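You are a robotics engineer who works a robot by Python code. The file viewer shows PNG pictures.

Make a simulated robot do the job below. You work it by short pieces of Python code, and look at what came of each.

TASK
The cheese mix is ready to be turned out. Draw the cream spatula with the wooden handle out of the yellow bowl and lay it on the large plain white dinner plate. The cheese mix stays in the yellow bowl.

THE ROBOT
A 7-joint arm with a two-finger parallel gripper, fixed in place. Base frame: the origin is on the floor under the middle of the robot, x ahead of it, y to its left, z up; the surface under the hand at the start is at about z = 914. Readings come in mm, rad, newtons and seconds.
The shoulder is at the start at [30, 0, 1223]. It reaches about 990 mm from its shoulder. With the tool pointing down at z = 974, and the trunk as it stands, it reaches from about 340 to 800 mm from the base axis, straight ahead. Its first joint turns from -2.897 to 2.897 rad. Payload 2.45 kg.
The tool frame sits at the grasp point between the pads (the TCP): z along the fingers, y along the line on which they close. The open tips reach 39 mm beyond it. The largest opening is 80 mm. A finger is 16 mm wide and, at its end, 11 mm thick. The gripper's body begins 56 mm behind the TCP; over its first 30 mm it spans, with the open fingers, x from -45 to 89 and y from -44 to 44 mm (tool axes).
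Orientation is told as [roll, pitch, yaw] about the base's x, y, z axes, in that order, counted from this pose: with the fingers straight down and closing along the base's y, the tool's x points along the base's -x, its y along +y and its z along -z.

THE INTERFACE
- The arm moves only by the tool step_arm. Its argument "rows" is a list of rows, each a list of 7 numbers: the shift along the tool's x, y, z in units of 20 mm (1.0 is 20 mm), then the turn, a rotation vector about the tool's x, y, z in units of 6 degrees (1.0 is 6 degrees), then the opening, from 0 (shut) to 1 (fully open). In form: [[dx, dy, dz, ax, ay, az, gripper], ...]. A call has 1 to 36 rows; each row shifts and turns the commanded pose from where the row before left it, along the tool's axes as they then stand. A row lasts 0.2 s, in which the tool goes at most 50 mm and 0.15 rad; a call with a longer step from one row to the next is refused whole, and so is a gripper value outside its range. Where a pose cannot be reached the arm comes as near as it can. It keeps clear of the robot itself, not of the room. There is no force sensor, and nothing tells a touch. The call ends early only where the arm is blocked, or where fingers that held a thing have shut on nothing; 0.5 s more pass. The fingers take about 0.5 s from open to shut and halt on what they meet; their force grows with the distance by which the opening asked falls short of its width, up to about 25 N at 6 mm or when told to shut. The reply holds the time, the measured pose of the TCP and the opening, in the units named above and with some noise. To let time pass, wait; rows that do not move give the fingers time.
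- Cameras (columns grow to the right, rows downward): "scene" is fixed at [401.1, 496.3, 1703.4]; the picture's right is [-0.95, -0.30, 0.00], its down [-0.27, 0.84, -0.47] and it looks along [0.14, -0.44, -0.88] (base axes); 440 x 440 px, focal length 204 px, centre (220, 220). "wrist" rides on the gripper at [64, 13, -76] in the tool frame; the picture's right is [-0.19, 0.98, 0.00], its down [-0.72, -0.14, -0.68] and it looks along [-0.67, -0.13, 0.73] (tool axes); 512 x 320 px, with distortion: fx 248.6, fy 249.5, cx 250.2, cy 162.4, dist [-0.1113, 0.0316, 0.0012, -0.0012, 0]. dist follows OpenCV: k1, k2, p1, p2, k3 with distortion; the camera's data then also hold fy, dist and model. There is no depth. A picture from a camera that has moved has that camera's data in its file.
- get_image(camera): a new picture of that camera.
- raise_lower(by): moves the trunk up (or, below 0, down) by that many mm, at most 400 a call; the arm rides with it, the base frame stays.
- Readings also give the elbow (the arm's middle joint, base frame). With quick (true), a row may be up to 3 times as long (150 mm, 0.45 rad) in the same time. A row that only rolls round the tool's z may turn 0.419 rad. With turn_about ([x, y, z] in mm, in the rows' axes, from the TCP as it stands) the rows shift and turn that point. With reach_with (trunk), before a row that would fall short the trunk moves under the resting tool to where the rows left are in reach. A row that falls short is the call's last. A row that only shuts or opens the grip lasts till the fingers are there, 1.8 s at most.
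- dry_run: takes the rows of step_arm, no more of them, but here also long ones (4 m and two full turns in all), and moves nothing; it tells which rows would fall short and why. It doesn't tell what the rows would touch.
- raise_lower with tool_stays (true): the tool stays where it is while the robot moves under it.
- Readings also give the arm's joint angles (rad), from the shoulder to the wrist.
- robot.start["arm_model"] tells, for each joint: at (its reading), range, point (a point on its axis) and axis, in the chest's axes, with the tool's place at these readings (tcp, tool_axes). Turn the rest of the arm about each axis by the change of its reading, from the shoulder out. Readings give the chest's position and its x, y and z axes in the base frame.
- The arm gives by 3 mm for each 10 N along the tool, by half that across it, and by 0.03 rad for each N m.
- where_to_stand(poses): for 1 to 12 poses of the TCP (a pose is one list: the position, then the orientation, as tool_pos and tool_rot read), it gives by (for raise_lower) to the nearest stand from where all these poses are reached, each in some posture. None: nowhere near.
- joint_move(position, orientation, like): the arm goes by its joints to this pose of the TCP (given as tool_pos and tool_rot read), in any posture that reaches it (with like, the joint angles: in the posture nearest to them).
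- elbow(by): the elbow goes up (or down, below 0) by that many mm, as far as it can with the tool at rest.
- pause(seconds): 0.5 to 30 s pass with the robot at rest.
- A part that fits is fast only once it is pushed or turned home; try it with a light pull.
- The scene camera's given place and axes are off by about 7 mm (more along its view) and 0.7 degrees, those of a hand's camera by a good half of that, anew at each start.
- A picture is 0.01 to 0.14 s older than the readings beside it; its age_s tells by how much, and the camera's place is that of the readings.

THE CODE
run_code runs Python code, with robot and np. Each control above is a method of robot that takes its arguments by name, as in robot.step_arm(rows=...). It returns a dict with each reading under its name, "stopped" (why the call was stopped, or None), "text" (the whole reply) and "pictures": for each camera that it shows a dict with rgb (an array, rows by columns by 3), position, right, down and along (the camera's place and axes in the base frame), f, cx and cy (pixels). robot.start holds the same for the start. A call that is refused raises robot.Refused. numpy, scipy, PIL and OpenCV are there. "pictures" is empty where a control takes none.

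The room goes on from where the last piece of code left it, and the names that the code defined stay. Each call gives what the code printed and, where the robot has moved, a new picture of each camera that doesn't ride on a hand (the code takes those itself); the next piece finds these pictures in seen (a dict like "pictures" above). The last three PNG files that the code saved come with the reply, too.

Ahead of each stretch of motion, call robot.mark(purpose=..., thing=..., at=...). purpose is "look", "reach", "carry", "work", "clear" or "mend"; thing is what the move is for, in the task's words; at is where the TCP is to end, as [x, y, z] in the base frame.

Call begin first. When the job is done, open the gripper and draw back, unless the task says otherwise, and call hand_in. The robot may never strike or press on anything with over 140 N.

Request:
begin()

```text
The code runs in /workdir/runs/start0.
time_s: 0.0
tool_pos: [512.0, 36.6, 1278.7]
tool_rot: [0.0, -0.002, -0.002]
finger_gap: 80.2
joint angles: [-0.241, 0.227, -0.195, 1.794, 0.049, 1.124, 0.028]
elbow: [157.6, 21.3, 1610.7]
trunk travel left (down, up): [-251.0, 289.0]
chest position: [0.5, 0.6, 1223.9]
chest axes: [[1.0, 0.0004, -0.0003], [-0.0004, 1.0, 0.0], [0.0003, 0.0, 1.0]]
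at 0 s; pictures: scene
```

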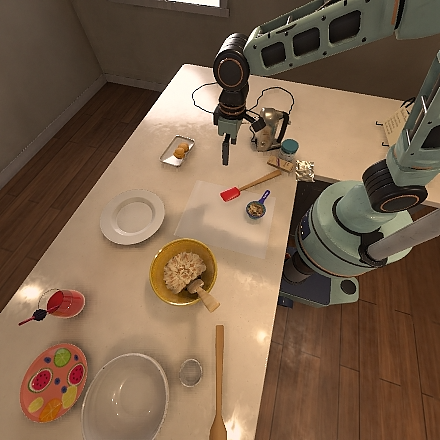

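```python
import numpy as np, cv2
from PIL import Image
print({k:v for k,v in robot.start.items() if k!='pictures'})
s=robot.get_image(camera='scene'); w=robot.get_image(camera='wrist')
S0=s['pictures']['scene']; W0=w['pictures']['wrist']
print({k:v for k,v in S0.items() if k!='rgb'})
print({k:v for k,v in W0.items() if k!='rgb'})
def crop(p,box,sc,name):
    im=Image.fromarray(p['rgb']).crop(box); im=im.resize((int(im.width*sc),int(im.height*sc)),Image.LANCZOS); im.save(name)
crop(S0,(0,0,440,440),2.5,'a.png')
crop(S0,(130,220,250,340),8,'b.png')
crop(W0,(0,0,512,320),2,'c.png')
```

```text
{'stopped': None, 'text': 'time_s: 0.0\ntool_pos: [512.0, 36.6, 1278.7]\ntool_rot: [0.0, -0.002, -0.002]\nfinger_gap: 80.2\njoint angles: [-0.241, 0.227, -0.195, 1.794, 0.049, 1.124, 0.028]\nelbow: [157.6, 21.3, 1610.7]\ntrunk travel left (down, up): [-251.0, 289.0]\nchest position: [0.5, 0.6, 1223.9]\nchest axes: [[1.0, 0.0004, -0.0003], [-0.0004, 1.0, 0.0], [0.0003, 0.0, 1.0]]', 'time_s': 0.0, 'tool_pos': [512.0, 36.6, 1278.7], 'tool_rot': [0.0, -0.002, -0.002], 'finger_gap': 80.2, 'joint angles': [-0.241, 0.227, -0.195, 1.794, 0.049, 1.124, 0.028], 'elbow': [157.6, 21.3, 1610.7], 'trunk travel left (down, up)': [-251.0, 289.0], 'chest position': [0.5, 0.6, 1223.9], 'chest axes': [[1.0, 0.0004, -0.0003], [-0.0004, 1.0, 0.0], [0.0003, 0.0, 1.0]], 'arm_model': {'at': [-0.24103, 0.22672, -0.19635, 1.7949, 0.04869, 1.12469, 0.0281], 'range': [[-2.86234, 2.86234], [-1.46608, 2.05949], [-2.56563, 2.56563], [0.03491, 2.56563], [-2.86234, 2.86234], [-2.00713, 2.00713], [-3.00197, 3.00197]], 'point': [[29.7, 0.0, -172.8], [29.6, -0.1, 0.3], [56.2, 6.5, 118.9], [156.6, 23.2, 386.8], [281.6, 28.7, 370.8], [511.2, 35.3, 261.0], [511.3, 35.3, 191.0]], 'axis': [[0.0003, 0.0, -1.0], [-0.2386, 0.9711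, 0.0], [0.218, 0.0536, 0.9745], [-0.0494, 0.9978, -0.0438], [0.9019, 0.0257, -0.4312], [-0.0285, 0.9996, 0.0001], [0.0004, 0.0002, -1.0]], 'slides': [False, False, False, False, False, False, False], 'tcp': [511.3, 35.3, 57.4], 'tool_axes': [[-1.0, -0.0004, -0.0004], [-0.0004, 1.0, 0.0002], [0.0004, 0.0002, -1.0]]}}
{'position': array([ 401.1,  496.3, 1703.4]), 'right': array([-0.9537, -0.3009,  0.    ]), 'down': array([-0.2663,  0.8439, -0.4657]), 'along': array([ 0.1401, -0.4441, -0.8849]), 'f': 204.4, 'cx': 220.0, 'cy': 220.0, 'age_s': 0.09}
{'position': array([ 448. ,   48.4, 1355.9]), 'right': array([1.925e-01, 9.813e-01, 6.000e-04]), 'down': array([ 0.7193, -0.1415,  0.6802]), 'along': array([ 0.6676, -0.1304, -0.733 ]), 'f': 248.6, 'cx': 250.2, 'cy': 162.4, 'fy': 249.5, 'dist': array([-0.1113,  0.0316,  0.0012, -0.0012,  0.    ]), 'model': 'radial', 'age_s': 0.025}
at 0 s; pictures: a.png, b.png, c.png
```

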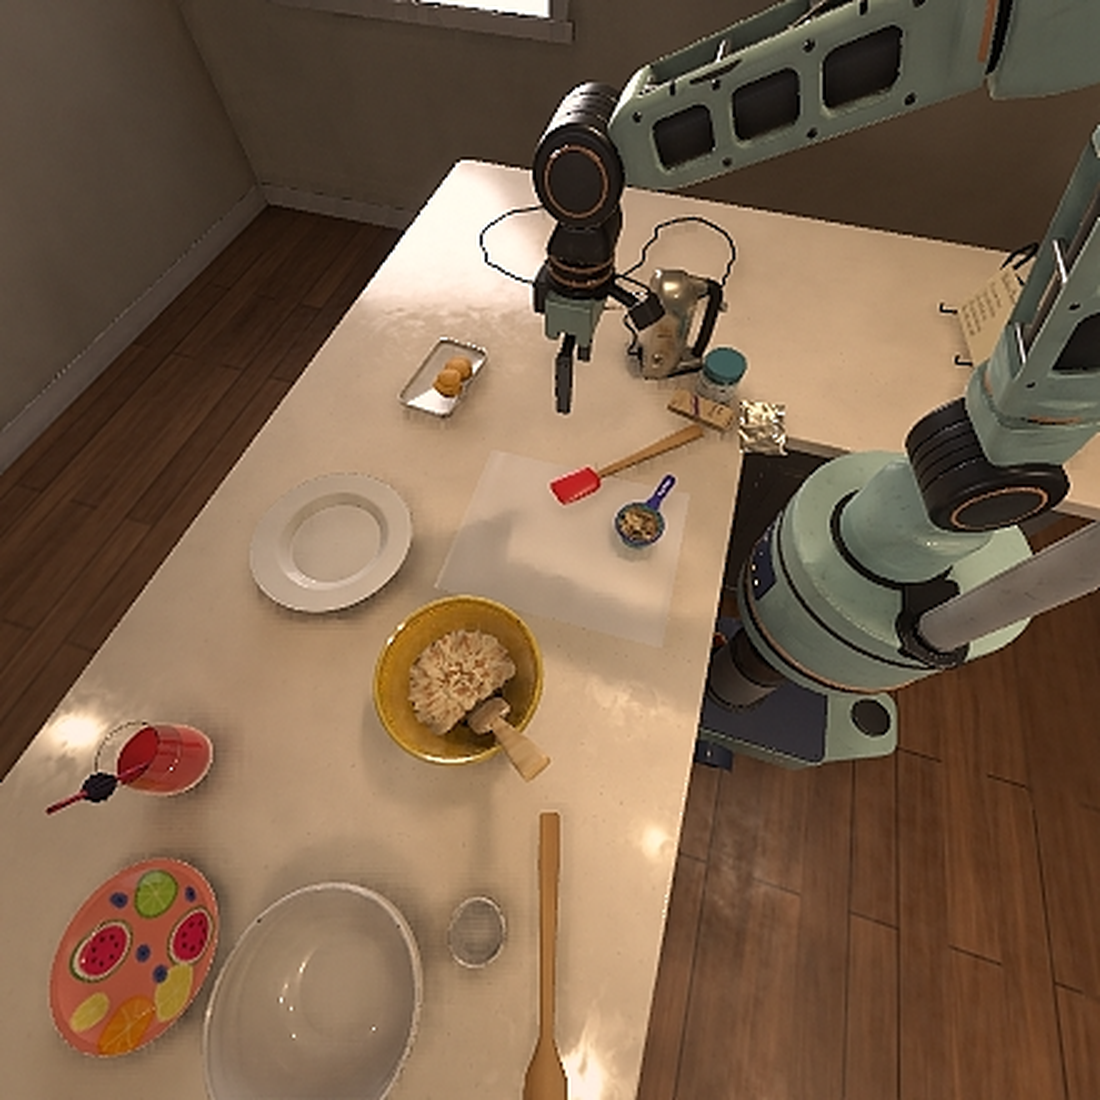

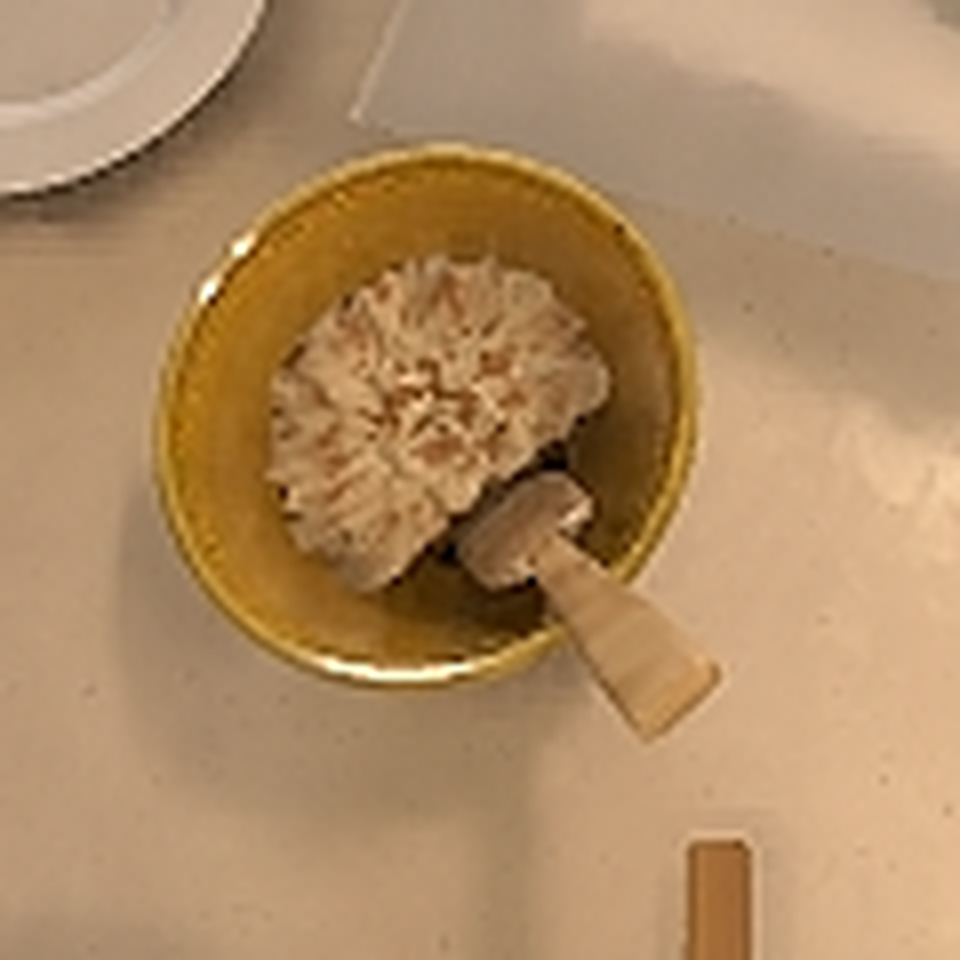

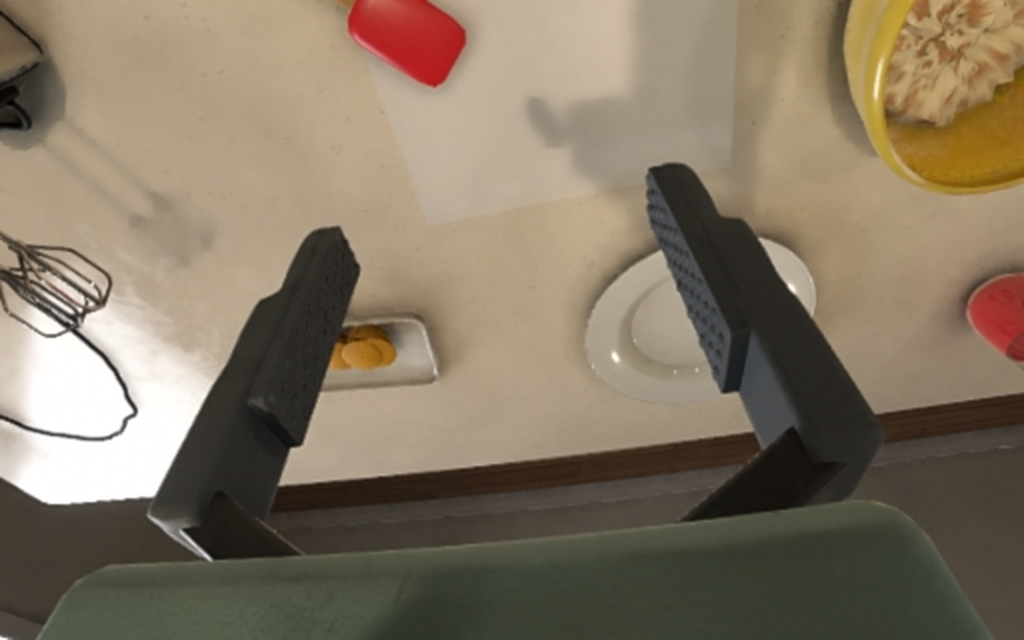

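```python
from scipy.spatial.transform import Rotation as Rot
from scipy.optimize import least_squares
np.set_printoptions(precision=3,suppress=True)
def ray(p,u,v):
    if 'dist' in p:
        K=np.array([[p['f'],0,p['cx']],[0,p['fy'],p['cy']],[0,0,1]])
        x,y=cv2.undistortPointsIter(np.array([[[u,v]]],float),K,np.array(p['dist']),None,None,(3,100,1e-9))[0,0]
    else: x,y=(u-p['cx'])/p['f'],(v-p['cy'])/p['f']
    d=x*p['right']+y*p['down']+p['along']
    return np.array(p['position']),d/np.linalg.norm(d)
def onz(p,u,v,z):
    o,d=ray(p,u,v); return o+d*(z-o[2])/d[2]
def proj(p,X):
    X=np.atleast_2d(X)-p['position']
    c=np.stack([X@p['right'],X@p['down'],X@p['along']],1)
    if 'dist' in p:
        K=np.array([[p['f'],0,p['cx']],[0,p['fy'],p['cy']],[0,0,1]])
        return cv2.projectPoints(c,np.zeros(3),np.zeros(3),K,np.array(p['dist']))[0][:,0]
    return c[:,:2]/c[:,2:]*p['f']+[p['cx'],p['cy']]
def tri(*obs):
    A=np.zeros((3,3));b=np.zeros(3);rs=[ray(*o) for o in obs]
    for o,d in rs:
        M=np.eye(3)-np.outer(d,d);A+=M;b+=M@o
    X=np.linalg.solve(A,b)
    return X,[round(float(np.linalg.norm(np.cross(X-o,d))),1) for o,d in rs]
def circ(P):
    P=np.array(P)[:,:2];A=np.c_[2*P,np.ones(len(P))];s=np.linalg.lstsq(A,(P**2).sum(1),rcond=None)[0]
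    r=np.sqrt(s[2]+s[0]**2+s[1]**2);return s[:2],r,np.std(np.linalg.norm(P-s[:2],axis=1))
rimS=[(130+x/8,220+y/8) for x,y in [(450,143),(600,200),(698,400),(655,555),(400,688),(240,612),(157,440),(215,270),(320,180)]]
rimW=[(x/2,y/2) for x,y in [(888,0),(868,60),(868,115),(893,165),(950,193),(1015,185)]]
for z in (980,1000,1020,1040,1060):
    print(z,circ([onz(S0,*q,z) for q in rimS]),circ([onz(W0,*q,z) for q in rimW]))
plS=[(x/2.5,y/2.5) for x,y in [(345,472),(400,495),(412,530),(385,585),(315,612),(262,590),(250,555),(280,495)]]
plW=[(x/2,y/2) for x,y in [(585,340),(605,290),(655,252),(770,238),(805,265),(816,300),(680,404),(620,390)]]
for z in (914,925,935,945):
    print(z,circ([onz(S0,*q,z) for q in plS]),circ([onz(W0,*q,z) for q in plW]))
print(tri((S0,492/2.5,451/2.5),(W0,428/2,226/2)), tri((S0,436/2.5,587/2.5),(W0,730/2,168/2)))
for z in (930,1000,1020,1050,1100,1150,1200):
    print(z,onz(S0,130+685/8,220+708/8,z),onz(S0,130+550/8,220+550/8,z),np.linalg.norm(onz(S0,130+648/8,220+743/8,z)-onz(S0,130+722/8,220+675/8,z)))
# denoised scene
acc=np.mean([robot.get_image(camera='scene')['pictures']['scene']['rgb'].astype(float) for i in range(6)],0)
S0['rgb']=acc.astype(np.uint8)
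crop(S0,(170,260,235,325),14,'b.png')
crop(S0,(85,170,260,440),4,'a.png')
```

```text
980 (array([578.028, 360.775]), np.float64(119.07390547573564), np.float64(1.6962979652861145)) (array([570.85 , 440.155]), np.float64(143.30110833539948), np.float64(0.7044709012581316))
1000 (array([573.137, 364.522]), np.float64(115.78184284162587), np.float64(1.649400039787465)) (array([564.314, 419.312]), np.float64(135.67668118258706), np.float64(0.6669890762382678))
1020 (array([568.245, 368.269]), np.float64(112.48978020751849), np.float64(1.6025021142888167)) (array([557.777, 398.468]), np.float64(128.05225402977635), np.float64(0.6295072512183754))
1040 (array([563.354, 372.016]), np.float64(109.19771757341087), np.float64(1.555604188790179)) (array([551.241, 377.625]), np.float64(120.42782687697718), np.float64(0.5920254261984302))
1060 (array([558.462, 375.763]), np.float64(105.90565493929925), np.float64(1.5087062632915382)) (array([544.705, 356.781]), np.float64(112.80339972418676), np.float64(0.5545436011784297))
914 (array([902.464, 191.058]), np.float64(141.30513425396504), np.float64(1.3084779602043748)) (array([908.812, 212.065]), np.float64(143.33560055327084), np.float64(1.8108066913095688))
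925 (array([895.477, 195.311]), np.float64(139.3360989400609), np.float64(1.290244798863823)) (array([897.341, 207.991]), np.float64(139.76761773796062), np.float64(1.7657311683305184))
935 (array([889.126, 199.178]), np.float64(137.54606683651227), np.float64(1.2736691976451104)) (array([886.913, 204.287]), np.float64(136.52399699677213), np.float64(1.7247534201677857))
945 (array([882.775, 203.045]), np.float64(135.75603473297335), np.float64(1.257093596426413)) (array([876.485, 200.583]), np.float64(133.28037625558127), np.float64(1.6837756720050923))
(array([701.886, -77.57 , 909.189]), [1.0, 1.0]) (array([687.671, 225.707, 917.734]), [1.2, 1.2])
930 [433.282 444.856 930.   ] [512.245 400.531 930.   ] 41.96770964060971
1000 [ 430.369  449.512 1000.   ] [ 502.185  409.199 1000.   ] 38.16923579157597
1020 [ 429.537  450.843 1020.   ] [ 499.311  411.676 1020.   ] 37.08395754899492
1050 [ 428.289  452.838 1050.   ] [ 495.     415.391 1050.   ] 35.456040185123356
1100 [ 426.208  456.164 1100.   ] [ 487.814  421.582 1100.   ] 32.742844578670685
1150 [ 424.128  459.49  1150.   ] [ 480.629  427.774 1150.   ] 30.029648972218066
1200 [ 422.047  462.816 1200.   ] [ 473.444  433.965 1200.   ] 27.316453365765355
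at 0 s; pictures: b.png, a.png
```

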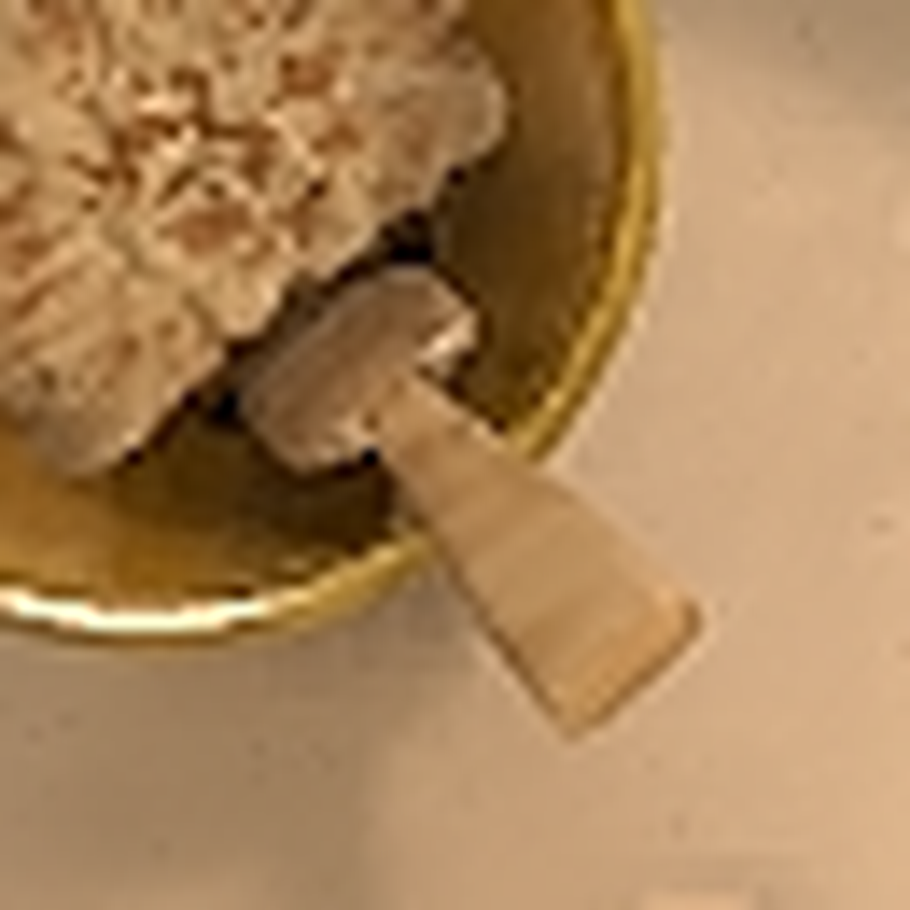

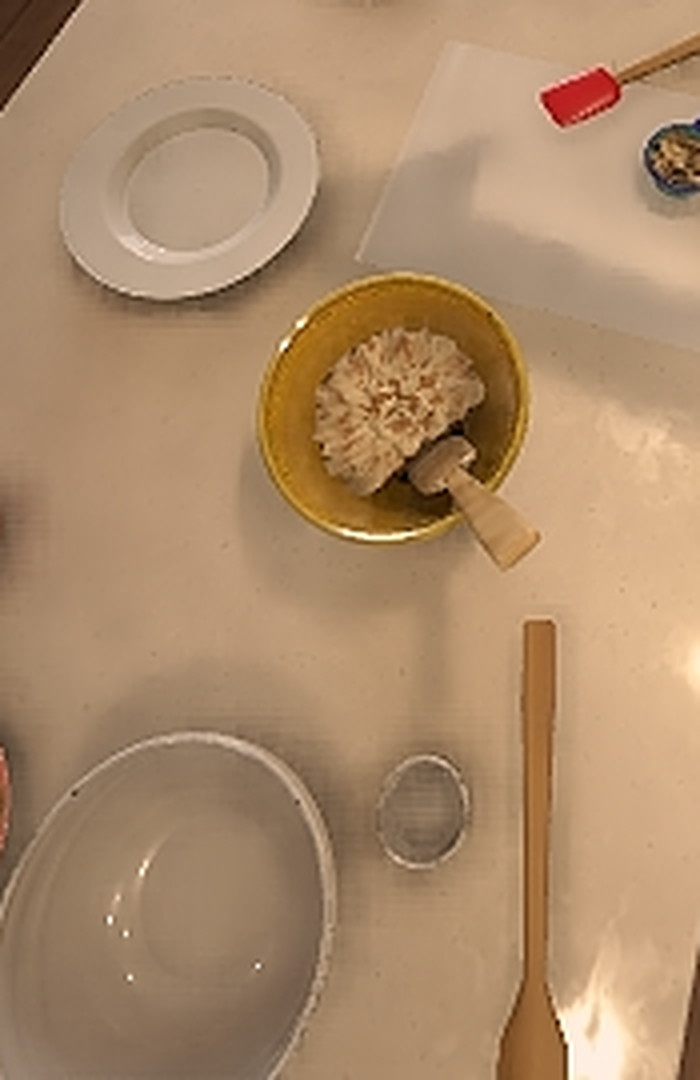

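```python
R0=np.diag([-1.,1,-1])
def RR(rpy,deg=False): return Rot.from_euler('xyz',rpy,degrees=deg).as_matrix()@R0
def rpy(R): return Rot.from_matrix(R@R0).as_euler('xyz')
def cur(n=5):
    rs=[robot.get_image(camera='wrist') for i in range(n)]
    return np.mean([r['tool_pos'] for r in rs],0),RR(np.mean([r['tool_rot'] for r in rs],0))
print(w.keys())
def rows_from(poses,g):
    rows=[]
    for i,((p0,Ra),(p1,Rb)) in enumerate(zip(poses[:-1],poses[1:])):
        d=Ra.T@(p1-p0)/20; a=np.degrees(Rot.from_matrix(Ra.T@Rb).as_rotvec())/6
        rows.append([*map(float,d),*map(float,a),float(g[i] if hasattr(g,'__len__') else g)])
    return rows
def slerp(Ra,Rb,t): return Ra@Rot.from_rotvec(Rot.from_matrix(Ra.T@Rb).as_rotvec()*t).as_matrix()
def ease(t): return 0.5-0.5*np.cos(np.pi*t)
def line(p0,Ra,p1,Rb,n):
    return [(p0+(p1-p0)*ease(i/n),slerp(Ra,Rb,ease(i/n))) for i in range(n+1)]
p_s=np.array(robot.start['tool_pos']);R_s=RR(robot.start['tool_rot'])
camT={k:R_s.T@W0[k] for k in ('right','down','along')}; camP=np.array([64,13,-76.])
def wcam(p,R):
    c=dict(W0);c.update({k:R@v for k,v in camT.items()});c['position']=p+R@camP;return c
c1=onz(S0,170+575/14,260+738/14,1180);c2=onz(S0,170+705/14,260+622/14,1180);print(c1,c2,np.degrees(np.arctan2(*(c1-c2)[1::-1])))
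E=(c1+c2)/2;T=onz(S0,170+315/14,260+325/14,925);print(E,T,np.degrees(np.arctan2(*(T-E)[1::-1])),np.linalg.norm(E-T))
a=(E-T)/np.linalg.norm(E-T);G=E-65*a
Rg=RR([0,25,-35],True)
pre=G-Rg[:,2]*130;print(G,pre)
for p in (np.array([505,300,1275.]),np.array([500,340,1270.]),pre):
    print(p,proj(wcam(p,Rg),[E,G,T]))
print(robot.dry_run(rows=rows_from([(p_s,R_s),(np.array([505,300,1275.]),Rg),(pre,Rg),(G-20*Rg[:,2],Rg),(G-20*Rg[:,2]+a*170,Rg),(np.array([735,165,1100.]),RR([0,-33,13],True)),(np.array([735,165,960.]),RR([0,-33,13],True))],1))['text'])
```

```text
dict_keys(['stopped', 'text', 'taken', 'pictures'])
[ 430.212  473.299 1180.   ] [ 414.916  449.634 1180.   ] 57.12481763087076
[ 422.564  461.467 1180.   ] [541.852 388.401 925.   ] -31.488026568398556 290.849174827112
[ 449.223  445.138 1123.012] [ 494.228  413.625 1240.832]
[ 505.  300. 1275.] [[ 357.117 -173.317]
 [ 336.992  -53.006]
 [ 318.193   77.139]]
[ 500.  340. 1270.] [[ 310.481 -102.787]
 [ 307.32   -14.993]
 [ 303.047   96.037]]
[ 494.228  413.625 1240.832] [[228.028 -20.244]
 [249.374  48.116]
 [274.457 130.985]]
every row is in reach
at 0 s; pictures: scene
```

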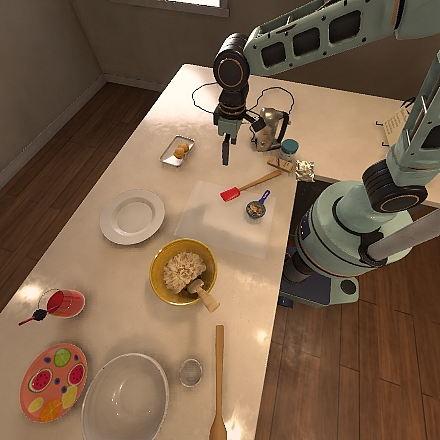

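```python
p1=np.array([456,372,1283.]);R1=RR([0,28,-28],True)
print(proj(wcam(p1,R1),[E,G,T]))
robot.mark(purpose='reach',thing='cream spatula with the wooden handle',at=[456,440,1142])
r=robot.step_arm(rows=rows_from(line(p_s,R_s,p1,R1,13),1))
print(r['text'])
def grab(cam,n=4):
    ps=[robot.get_image(camera=cam)['pictures'][cam] for i in range(n)]
    q=dict(ps[-1]);q['rgb']=np.mean([p['rgb'] for p in ps],0).astype(np.uint8)
    for k in ('position','right','down','along'): q[k]=np.mean([p[k] for p in ps],0)
    return q
W1=grab('wrist');S1=grab('scene')
crop(W1,(0,0,512,320),2.5,'a.png')
```

```text
[[329.942  15.487]
 [319.008  67.318]
 [302.77  140.769]]
time_s: 3.2
tool_pos: [455.3, 372.1, 1283.4]
tool_rot: [0.0, 0.492, -0.486]
finger_gap: 80.2
joint angles: [-0.576, 0.534, -0.007, 1.381, 0.429, 1.494, 0.965]
elbow: [230.9, 131.3, 1551.5]
joints allow a turn about the tool's z of: [2.269, -5.061]
trunk travel left (down, up): [-251.0, 289.0]
chest position: [0.4, 0.6, 1223.9]
chest axes: [[1.0, -0.0001, -0.0002], [0.0001, 1.0, 0.0], [0.0002, 0.0, 1.0]]
at 3 s; pictures: scene, a.png
```

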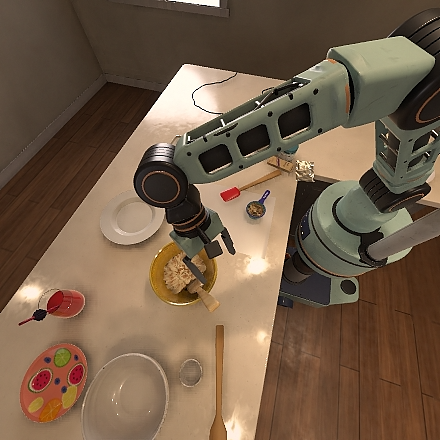

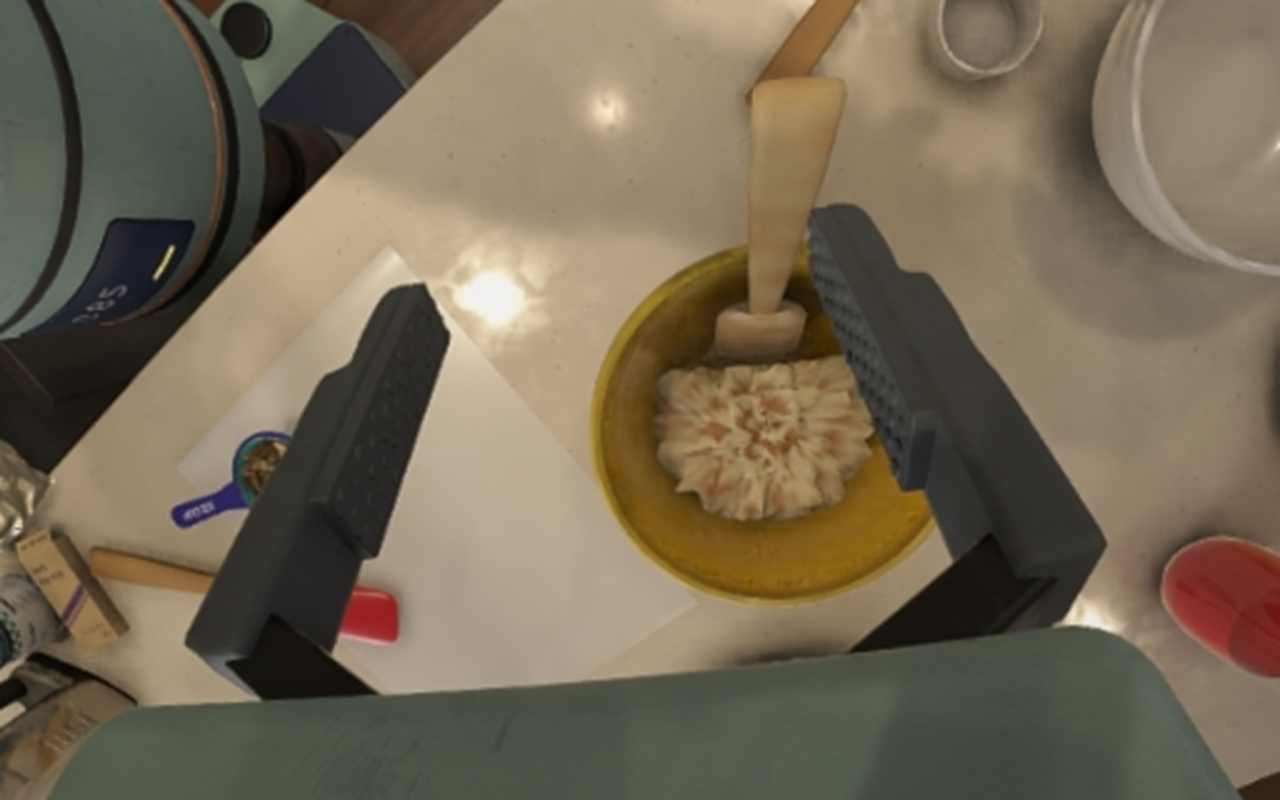

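```python
crop(W1,(260,20,360,170),7,'a.png')
crop(S1,(150,200,250,320),8,'b.png')
sb=lambda x,y:(S0,170+x/14,260+y/14)
wa=lambda x,y:(W1,x/2.5,y/2.5)
print('end L',tri(sb(705,622),wa(753,82)))
print('end R',tri(sb(575,738),wa(846,78)))
print('neck',tri(sb(395,408),wa(763,312)))
print('blade tip',tri(sb(315,325),wa(755,362)))
print('shoulder L',tri(sb(478,335),wa(718,310)),'R',tri(sb(315,472),wa(806,308)))
rimW1=[(x/2.5,y/2.5) for x,y in [(745,245),(670,278),(612,345),(591,430),(615,520),(680,582),(770,606),(860,587),(932,532)]]
for z in (1020,1030,1040,1050,1060):
    print(z,circ([onz(S0,*q,z) for q in rimS]),circ([onz(W1,*q,z) for q in rimW1]))
print(tri((S0,436/2.5,587/2.5),(W0,730/2,168/2),wa(697,602)),tri((S0,662/2.5,646/2.5),wa(390,246)),tri((S0,690/2.5,495/2.5),wa(177,467)))
```

```text
end L (array([ 415.451,  446.095, 1142.748]), [0.5, 0.5])
end R (array([ 432.998,  471.938, 1144.259]), [0.8, 0.8])
neck (array([510.135, 406.888, 969.863]), [2.3, 2.3])
blade tip (array([550.921, 382.564, 891.923]), [3.3, 3.3])
shoulder L (array([494.785, 383.743, 963.739]), [0.2, 0.2]) R (array([519.781, 428.818, 993.347]), [2.4, 2.4])
1020 (array([568.245, 368.269]), np.float64(112.48978020751849), np.float64(1.6025021142888167)) (array([572.588, 370.562]), np.float64(115.71513404069711), np.float64(0.2648755493742194))
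1030 (array([565.799, 370.142]), np.float64(110.84374889046344), np.float64(1.5790531515395017)) (array([569.026, 371.209]), np.float64(112.50706267832808), np.float64(0.25753217401037687))
1040 (array([563.354, 372.016]), np.float64(109.19771757341087), np.float64(1.555604188790179)) (array([565.463, 371.856]), np.float64(109.29899131595711), np.float64(0.25018879864653215))
1050 (array([560.908, 373.889]), np.float64(107.55168625635517), np.float64(1.532155226040849)) (array([561.901, 372.503]), np.float64(106.09091995358841), np.float64(0.2428454232826693))
1060 (array([558.462, 375.763]), np.float64(105.90565493929925), np.float64(1.5087062632915382)) (array([558.339, 373.15 ]), np.float64(102.88284859121782), np.float64(0.23550204791882876))
(array([688.273, 226.004, 917.417]), [1.7, 0.9, 1.0]) (array([301.505, 202.747, 889.773]), [0.5, 0.5]) (array([313.652, -97.977, 901.393]), [1.8, 1.8])
at 3 s; pictures: a.png, b.png
```

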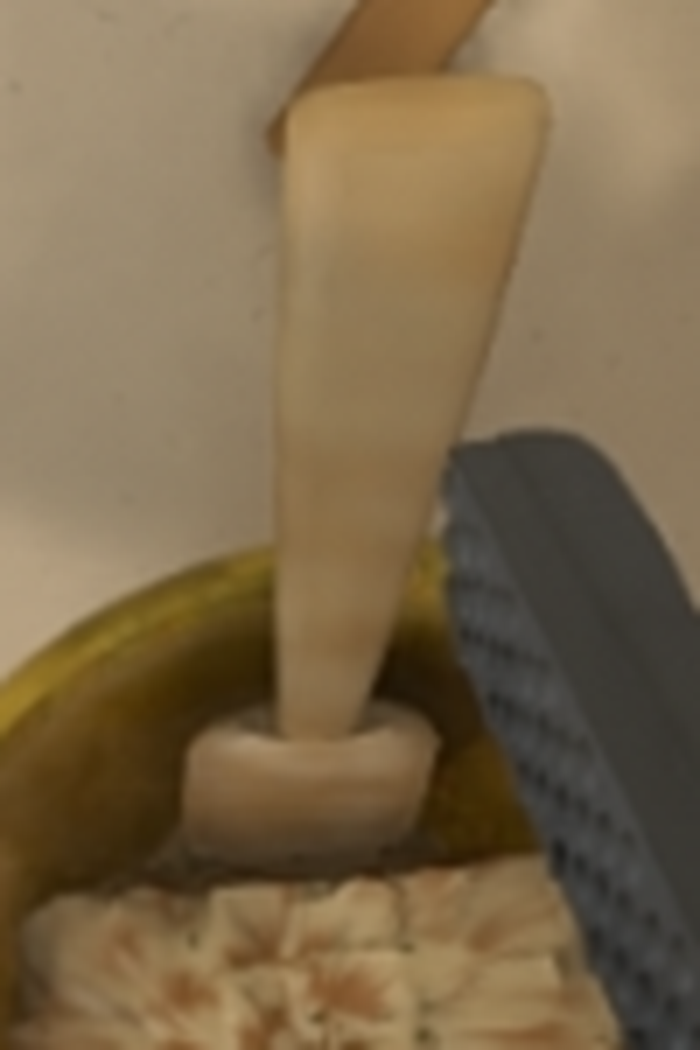

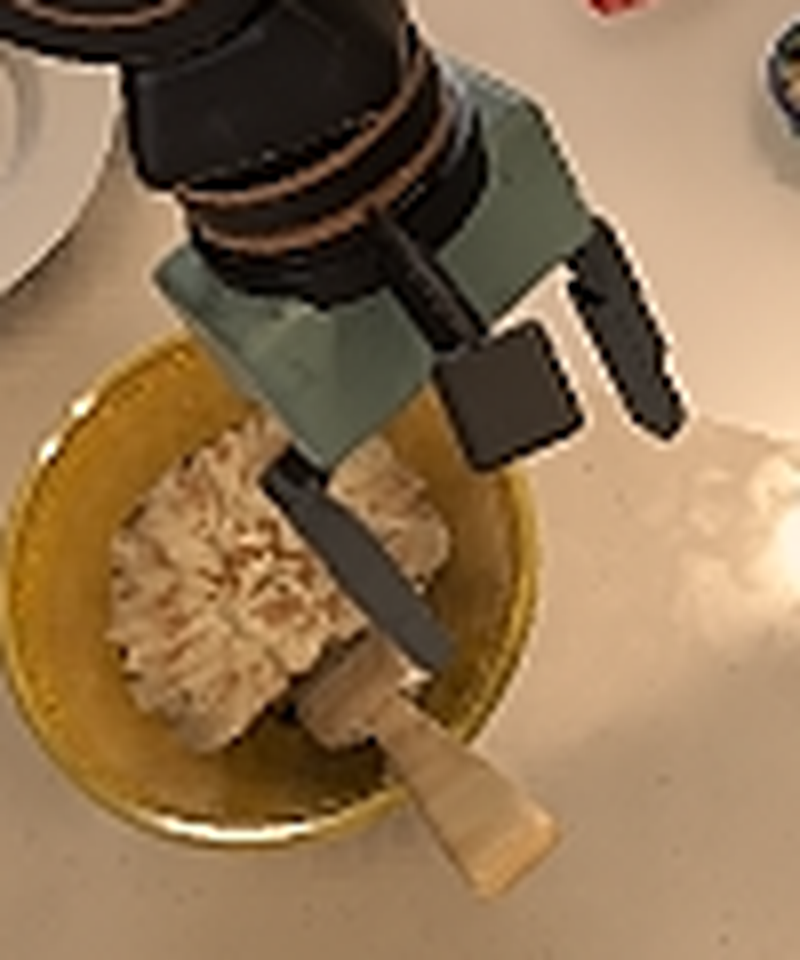

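```python
WT=wcam(np.zeros(3),np.eye(3))
def ony(p,u,v,y):
    o,d=ray(p,u,v); return o+d*(y-o[1])/d[1]
for q in [(812,210),(810,270),(912,418),(902,488)]: print('R',ony(WT,q[0]/2.5,q[1]/2.5,40))
for q in [(424,284),(450,335),(378,555),(330,512)]: print('L',ony(WT,q[0]/2.5,q[1]/2.5,-40))
f=lambda L:[(85+x/4,170+y/4) for x,y in L]
print(circ([onz(S0,*q,920) for q in f([(127,200),(268,185),(205,126),(190,252)])]))
print(circ([onz(S0,*q,932) for q in f([(107,200),(280,180),(205,108),(180,263)])]))
crop(S0,(90,180,175,255),11,'a.png')
crop(W0,(280,100,420,215),7,'b.png')
# finger tips as seen by the scene camera
pm=np.array(r['tool_pos']);Rm=RR(r['tool_rot'])
print((proj(S1,[pm+Rm@[0,45,39],pm+Rm@[0,-45,39]])-[150,200])*8)
```

```text
R [ 2.801 40.    42.24 ]
R [-12.751  40.     44.408]
R [  1.405  40.    -17.424]
R [-12.521  40.    -18.135]
L [  6.501 -40.     32.592]
L [ -7.394 -40.     33.631]
L [ -8.037 -40.    -22.416]
L [  5.414 -40.    -24.35 ]
(array([886.203, 199.303]), np.float64(77.26767300456893), np.float64(1.3881004964540022))
(array([885.534, 199.641]), np.float64(93.72205542822117), np.float64(1.8499232486465857))
[[437.024 645.912]
 [665.846 422.405]]
at 3 s; pictures: a.png, b.png
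```

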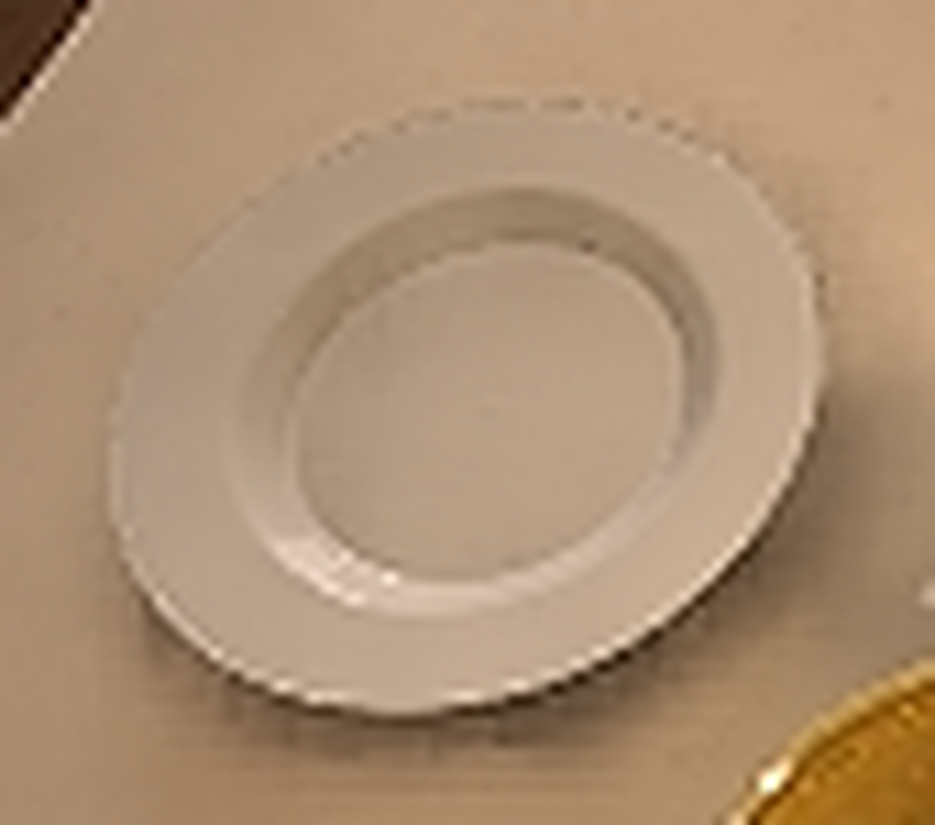

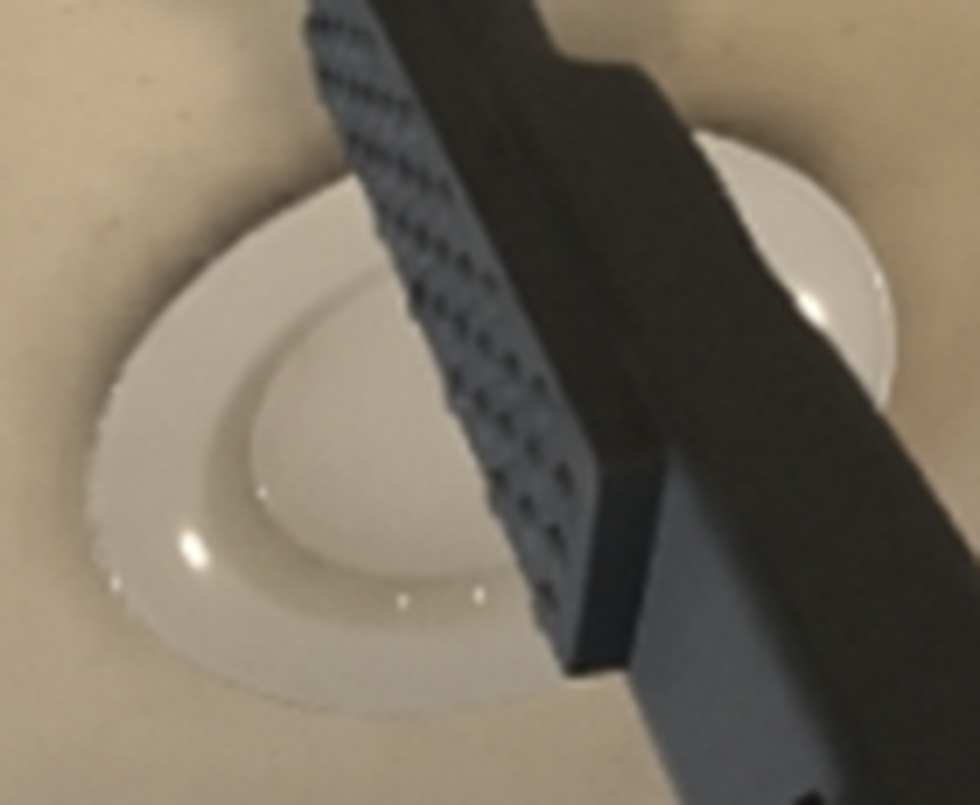

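```python
E=np.array([424,459,1146.]);T=np.array([540,387,925.]);a=(E-T)/np.linalg.norm(E-T)
G=E-45*a;Rg=RR([0,28,-32.5],True)
p2=G-Rg[:,2]*80
robot.mark(purpose='reach',thing='cream spatula with the wooden handle',at=list(map(float,G-23*Rg[:,2])))
r=robot.step_arm(rows=rows_from(line(p1,R1,p2,Rg,7),1));print(p2,r['text'])
W2=grab('wrist');S2=grab('scene')
crop(W2,(0,0,512,320),2.5,'a.png');crop(W2,(190,0,330,170),6,'b.png');crop(S2,(150,230,250,330),8,'c.png')
```

```text
[ 475.77   426.348 1178.352] time_s: 5.2
tool_pos: [474.5, 426.1, 1178.7]
tool_rot: [-0.002, 0.492, -0.566]
finger_gap: 80.2
joint angles: [-0.616, 0.719, 0.003, 1.346, 0.466, 1.307, 1.007]
elbow: [271.8, 175.5, 1504.3]
joints allow a turn about the tool's z of: [2.269, -4.887]
trunk travel left (down, up): [-251.0, 289.0]
chest position: [0.4, 0.6, 1223.9]
chest axes: [[1.0, -0.0001, -0.0002], [0.0001, 1.0, -0.0001], [0.0002, 0.0001, 1.0]]
at 5 s; pictures: scene, a.png, b.png, c.png
```

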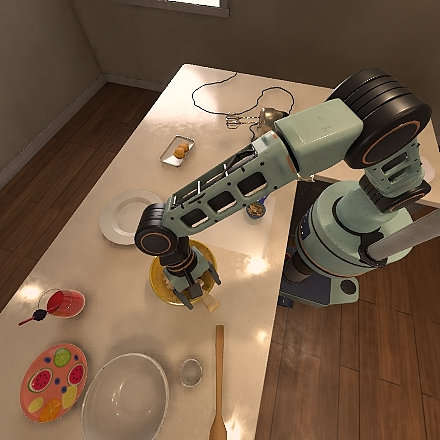

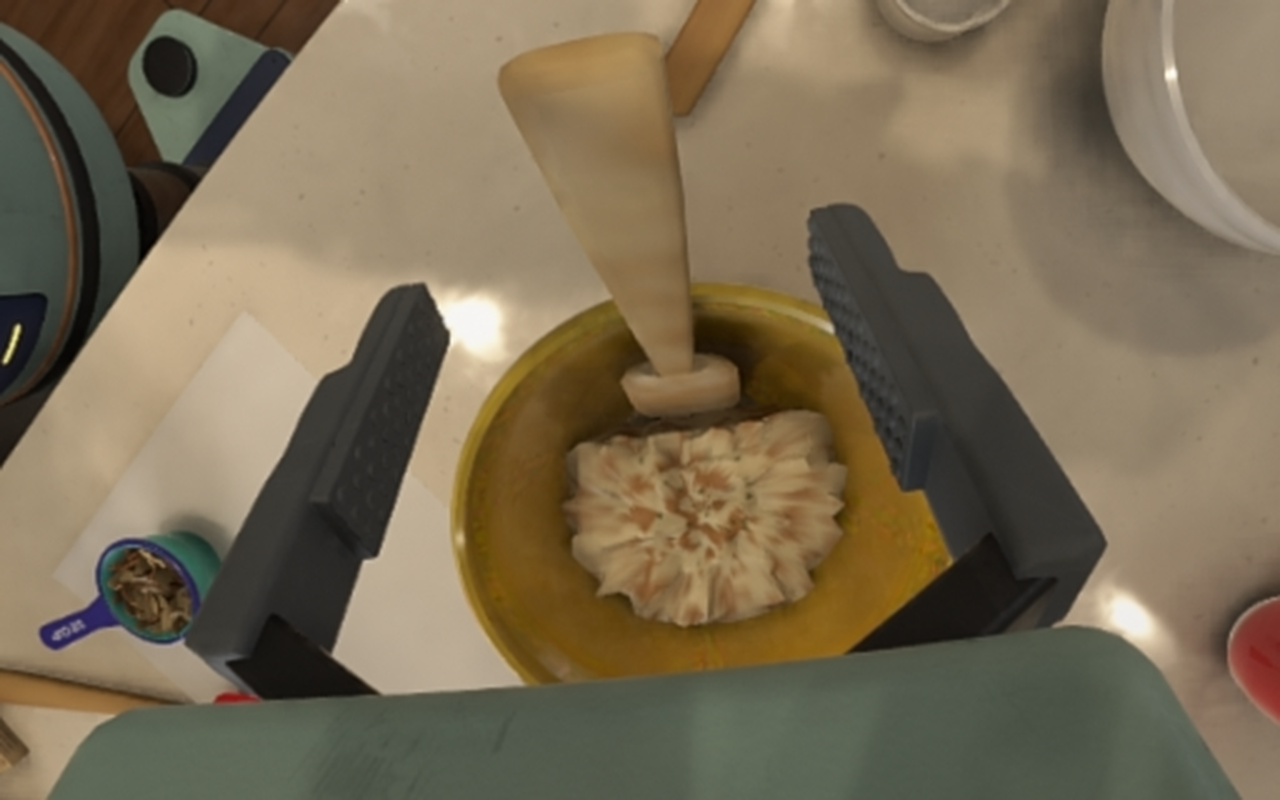

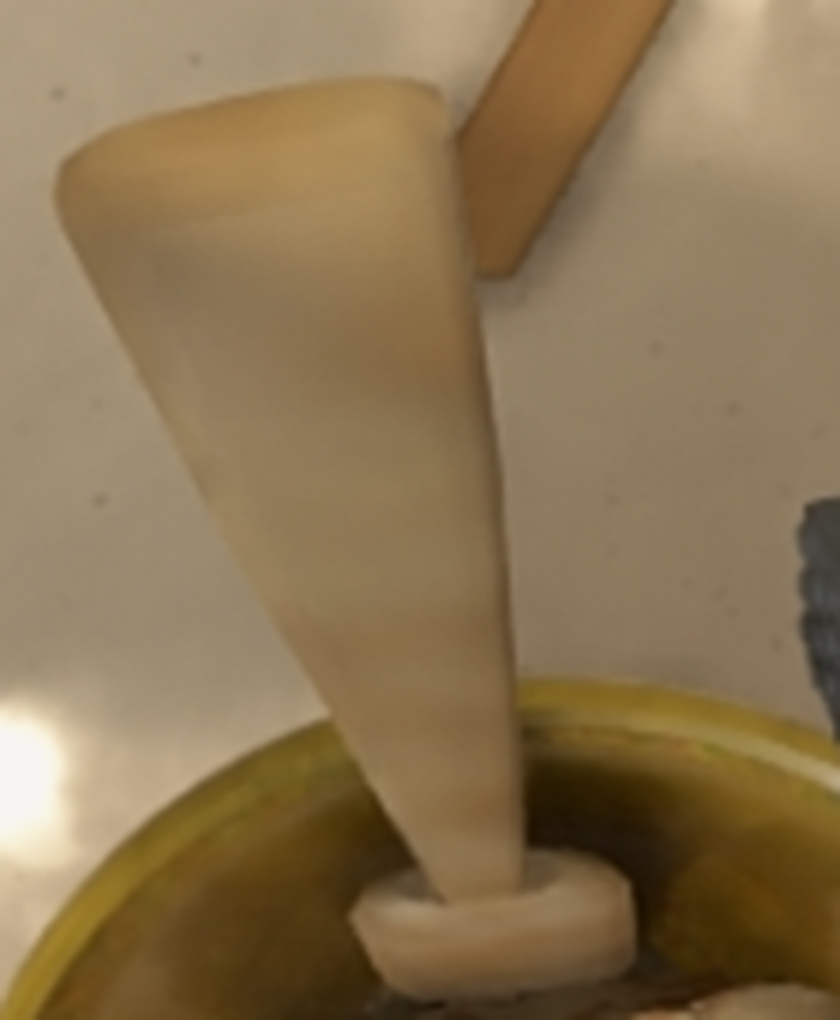

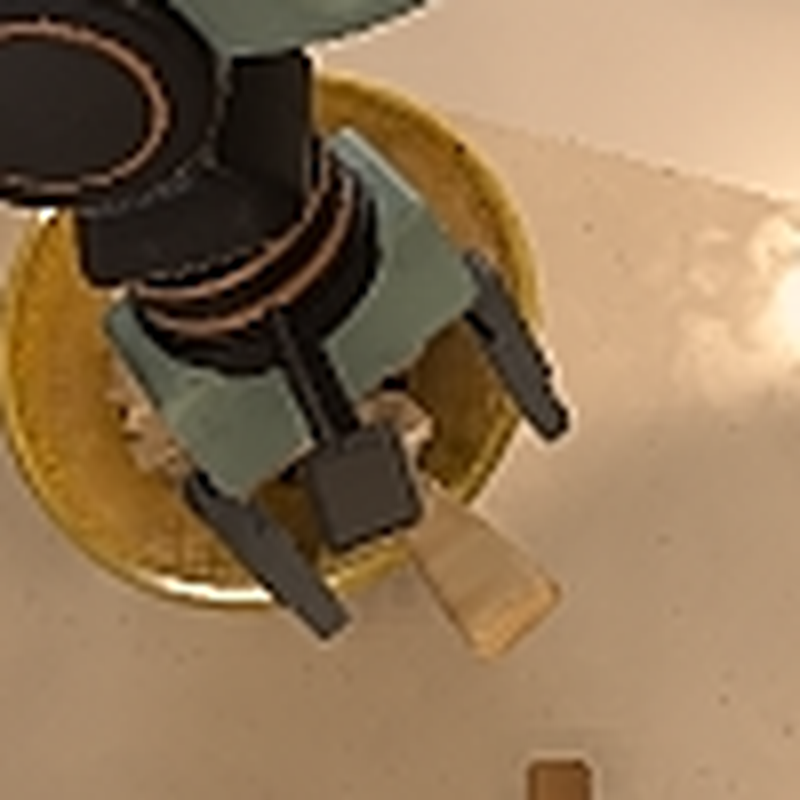

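```python
def toolpose(W):
    A=np.stack([W[k] for k in ('right','down','along')],1);B=np.stack([camT[k] for k in ('right','down','along')],1)
    R=Rot.from_matrix(A@B.T).as_matrix();return W['position']-R@camP,R
def adj(p,x):
    q=dict(p)
    if 'dist' in p:
        _,R=toolpose(p);dR=Rot.from_rotvec(R@x[3:6]).as_matrix();q['position']=p['position']+R@x[:3]
    else:
        dR=Rot.from_rotvec(x[9:12]).as_matrix();q['position']=p['position']+x[6:9]
    for k in ('right','down','along'): q[k]=dR@p[k]
    return q
w2=lambda x,y:(W2,x/2.5,y/2.5); w2b=lambda x,y:(W2,190+x/6,y/6); w1b=lambda x,y:(W1,260+x/7,20+y/7)
pts={'eL':([sb(703,622),w1b(292,100),w2b(60,175)],None),
'eR':([sb(575,736),w1b(548,88),w2b(440,92)],None),
'neck':([sb(392,403),w1b(316,740),w2b(482,897)],None),
'pa1':([(S0,436/2.5,587/2.5),(W0,365,84),wa(697,602)],914.5),
'pa2':([(S0,662/2.5,646/2.5),wa(390,246),w2(245,310)],914.5),
'pa3':([(S0,690/2.5,495/2.5),wa(177,467),w2(53,577)],914.5),
'pa4':([(S0,492/2.5,451/2.5),(W0,214,113)],914.5),
'spoon':([(S0,85+525/4,170+620/4),w2b(513,275)],920)}
rimW2=[(x/2.5,y/2.5) for x,y in [(605,302),(520,357),(465,440),(451,520),(470,603),(522,680),(720,283),(815,305)]]
padR=[(812,210),(810,270),(912,418),(902,488)];padL=[(424,284),(450,335),(330,512),(378,555)]
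circs={'bowl':[(S0,rimS),(W0,rimW[1:]),(W1,rimW1),(W2,rimW2)],'plate':[(S0,plS),(W0,plW)]}
c0={'bowl':[564,372,1040,109],'plate':[887,200,936,137]}
tips=[(S1,W1,(150+437/8,200+668/8),(150+668/8,200+435/8)),(S2,W2,(150+333/8,230+632/8),(150+558/8,230+436/8))]
def bundle():
    names=list(pts);cn=list(circs)
    x0=np.r_[np.zeros(12),-20,np.concatenate([tri(*pts[n][0])[0] for n in names]),np.concatenate([c0[n] for n in cn])]
    def res(x):
        o=[x[:3]/3,x[3:6]/.006,x[6:9]/6,x[9:12]/.01]
        i=13
        for n in names:
            X=x[i:i+3];i+=3
            for p,u,v in pts[n][0]: o.append((proj(adj(p,x),X)[0]-[u,v])/.8)
            if pts[n][1]: o.append([(X[2]-pts[n][1])/2])
        for n in cn:
            c=x[i:i+4];i+=4
            for p,L in circs[n]:
                q=adj(p,x)
                for u,v in L:
                    X=onz(q,u,v,c[2]);o.append([(np.linalg.norm(X[:2]-c[:2])-c[3])/(np.linalg.norm(X-q['position'])/q['f']*.7)])
        q=adj(WT,x)
        for L,y in ((padR,40),(padL,-40)):
            P=[[7,y,38],[-7,y,38],[7,y,x[12]],[-7,y,x[12]]]
            o.append(((proj(q,np.array(P))-np.array(L)/2.5)/2).ravel())
        for S,W,l,rr in tips:
            p,R=toolpose(W);o.append(((proj(adj(S,x),[p+R@[0,45,39],p+R@[0,-45,39]])-[l,rr])/1.2).ravel())
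        return np.concatenate(o)
    s=least_squares(res,x0,x_scale='jac');x=s.x
    print('rms',np.sqrt(np.mean(s.fun**2)),x[:13])
    out={n:x[13+3*i:16+3*i] for i,n in enumerate(names)}
    out.update({n:x[13+3*len(names)+4*i:][:4] for i,n in enumerate(cn)})
    for k,v in out.items():print(k,v)
    return x,out
X,B=bundle()
pm,Rm=toolpose(W2)
E2=(B['eL']+B['eR'])/2
print('tool frame',Rm.T@(B['eL']-pm),Rm.T@(B['eR']-pm),Rm.T@(B['neck']-pm))
print(tri((adj(W1,X),*w1b(305,868)[1:]),(adj(S0,X),*sb(315,325)[1:])),onz(adj(W1,X),*w1b(305,868)[1:],925),onz(adj(S0,X),*sb(315,325)[1:],925),onz(adj(W2,X),*w2b(515,995)[1:],925))
```

```text
rms 0.6868259573831165 [  1.396   2.292   0.832   0.001   0.003   0.011   6.547  -5.222   1.948
   0.006   0.01   -0.003 -20.778]
eL [ 416.539  445.351 1152.215]
eR [ 433.747  470.665 1153.572]
neck [506.198 405.83  992.979]
pa1 [686.829 224.557 914.934]
pa2 [302.509 213.986 914.673]
pa3 [310.644 -87.354 915.39 ]
pa4 [694.993 -76.515 914.049]
spoon [414.811 493.719 920.088]
bowl [ 563.077  371.347 1037.323  109.946]
plate [883.293 200.204 935.045 135.657]
tool frame [ 40.24  -14.534  52.305] [40.113 16.051 50.475] [-119.946    1.16   147.439]
(array([543.452, 386.121, 918.701]), [1.9, 1.9]) [543.848 385.492 925.   ] [540.619 387.781 925.   ] [539.191 384.69  925.   ]
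at 5 s; pictures: none, as the robot has not moved
```

```python
a=E2-np.array([502.5,408.2,990.5]);a/=np.linalg.norm(a)
G=E2-45*a;Rg2=RR([0,28,-33],True)
p3=G-22*Rg2[:,2];print(a,G,p3,pm,rpy(Rm))
robot.mark(purpose='reach',thing='cream spatula with the wooden handle',at=list(map(float,p3)))
rows=rows_from(line(pm,Rm,p3,Rg2,6),1)+[[0,0,0,0,0,0,1],[0,0,0,0,0,0,0]]
r=robot.step_arm(rows=rows);print(r['text'])
W3=grab('wrist');S3=grab('scene')
crop(W3,(0,0,512,320),2.5,'a.png');crop(S3,(150,230,250,330),8,'c.png')
```

```text
[-0.414  0.267  0.87 ] [ 443.793  445.999 1113.74 ] [ 452.456  440.374 1133.165] [ 475.141  425.596 1179.451] [-0.007  0.488 -0.569]
time_s: 7.8
tool_pos: [451.9, 441.8, 1131.7]
tool_rot: [0.001, 0.489, -0.571]
finger_gap: 31.2
joint angles: [-0.663, 0.749, -0.007, 1.428, 0.504, 1.189, 0.986]
elbow: [271.4, 187.7, 1491.9]
joints allow a turn about the tool's z of: [2.269, -5.061]
trunk travel left (down, up): [-251.0, 289.0]
chest position: [0.5, 0.7, 1224.4]
chest axes: [[1.0, -0.0001, -0.0002], [0.0001, 1.0, -0.0001], [0.0002, 0.0001, 1.0]]
at 8 s; pictures: scene, a.png, c.png
```

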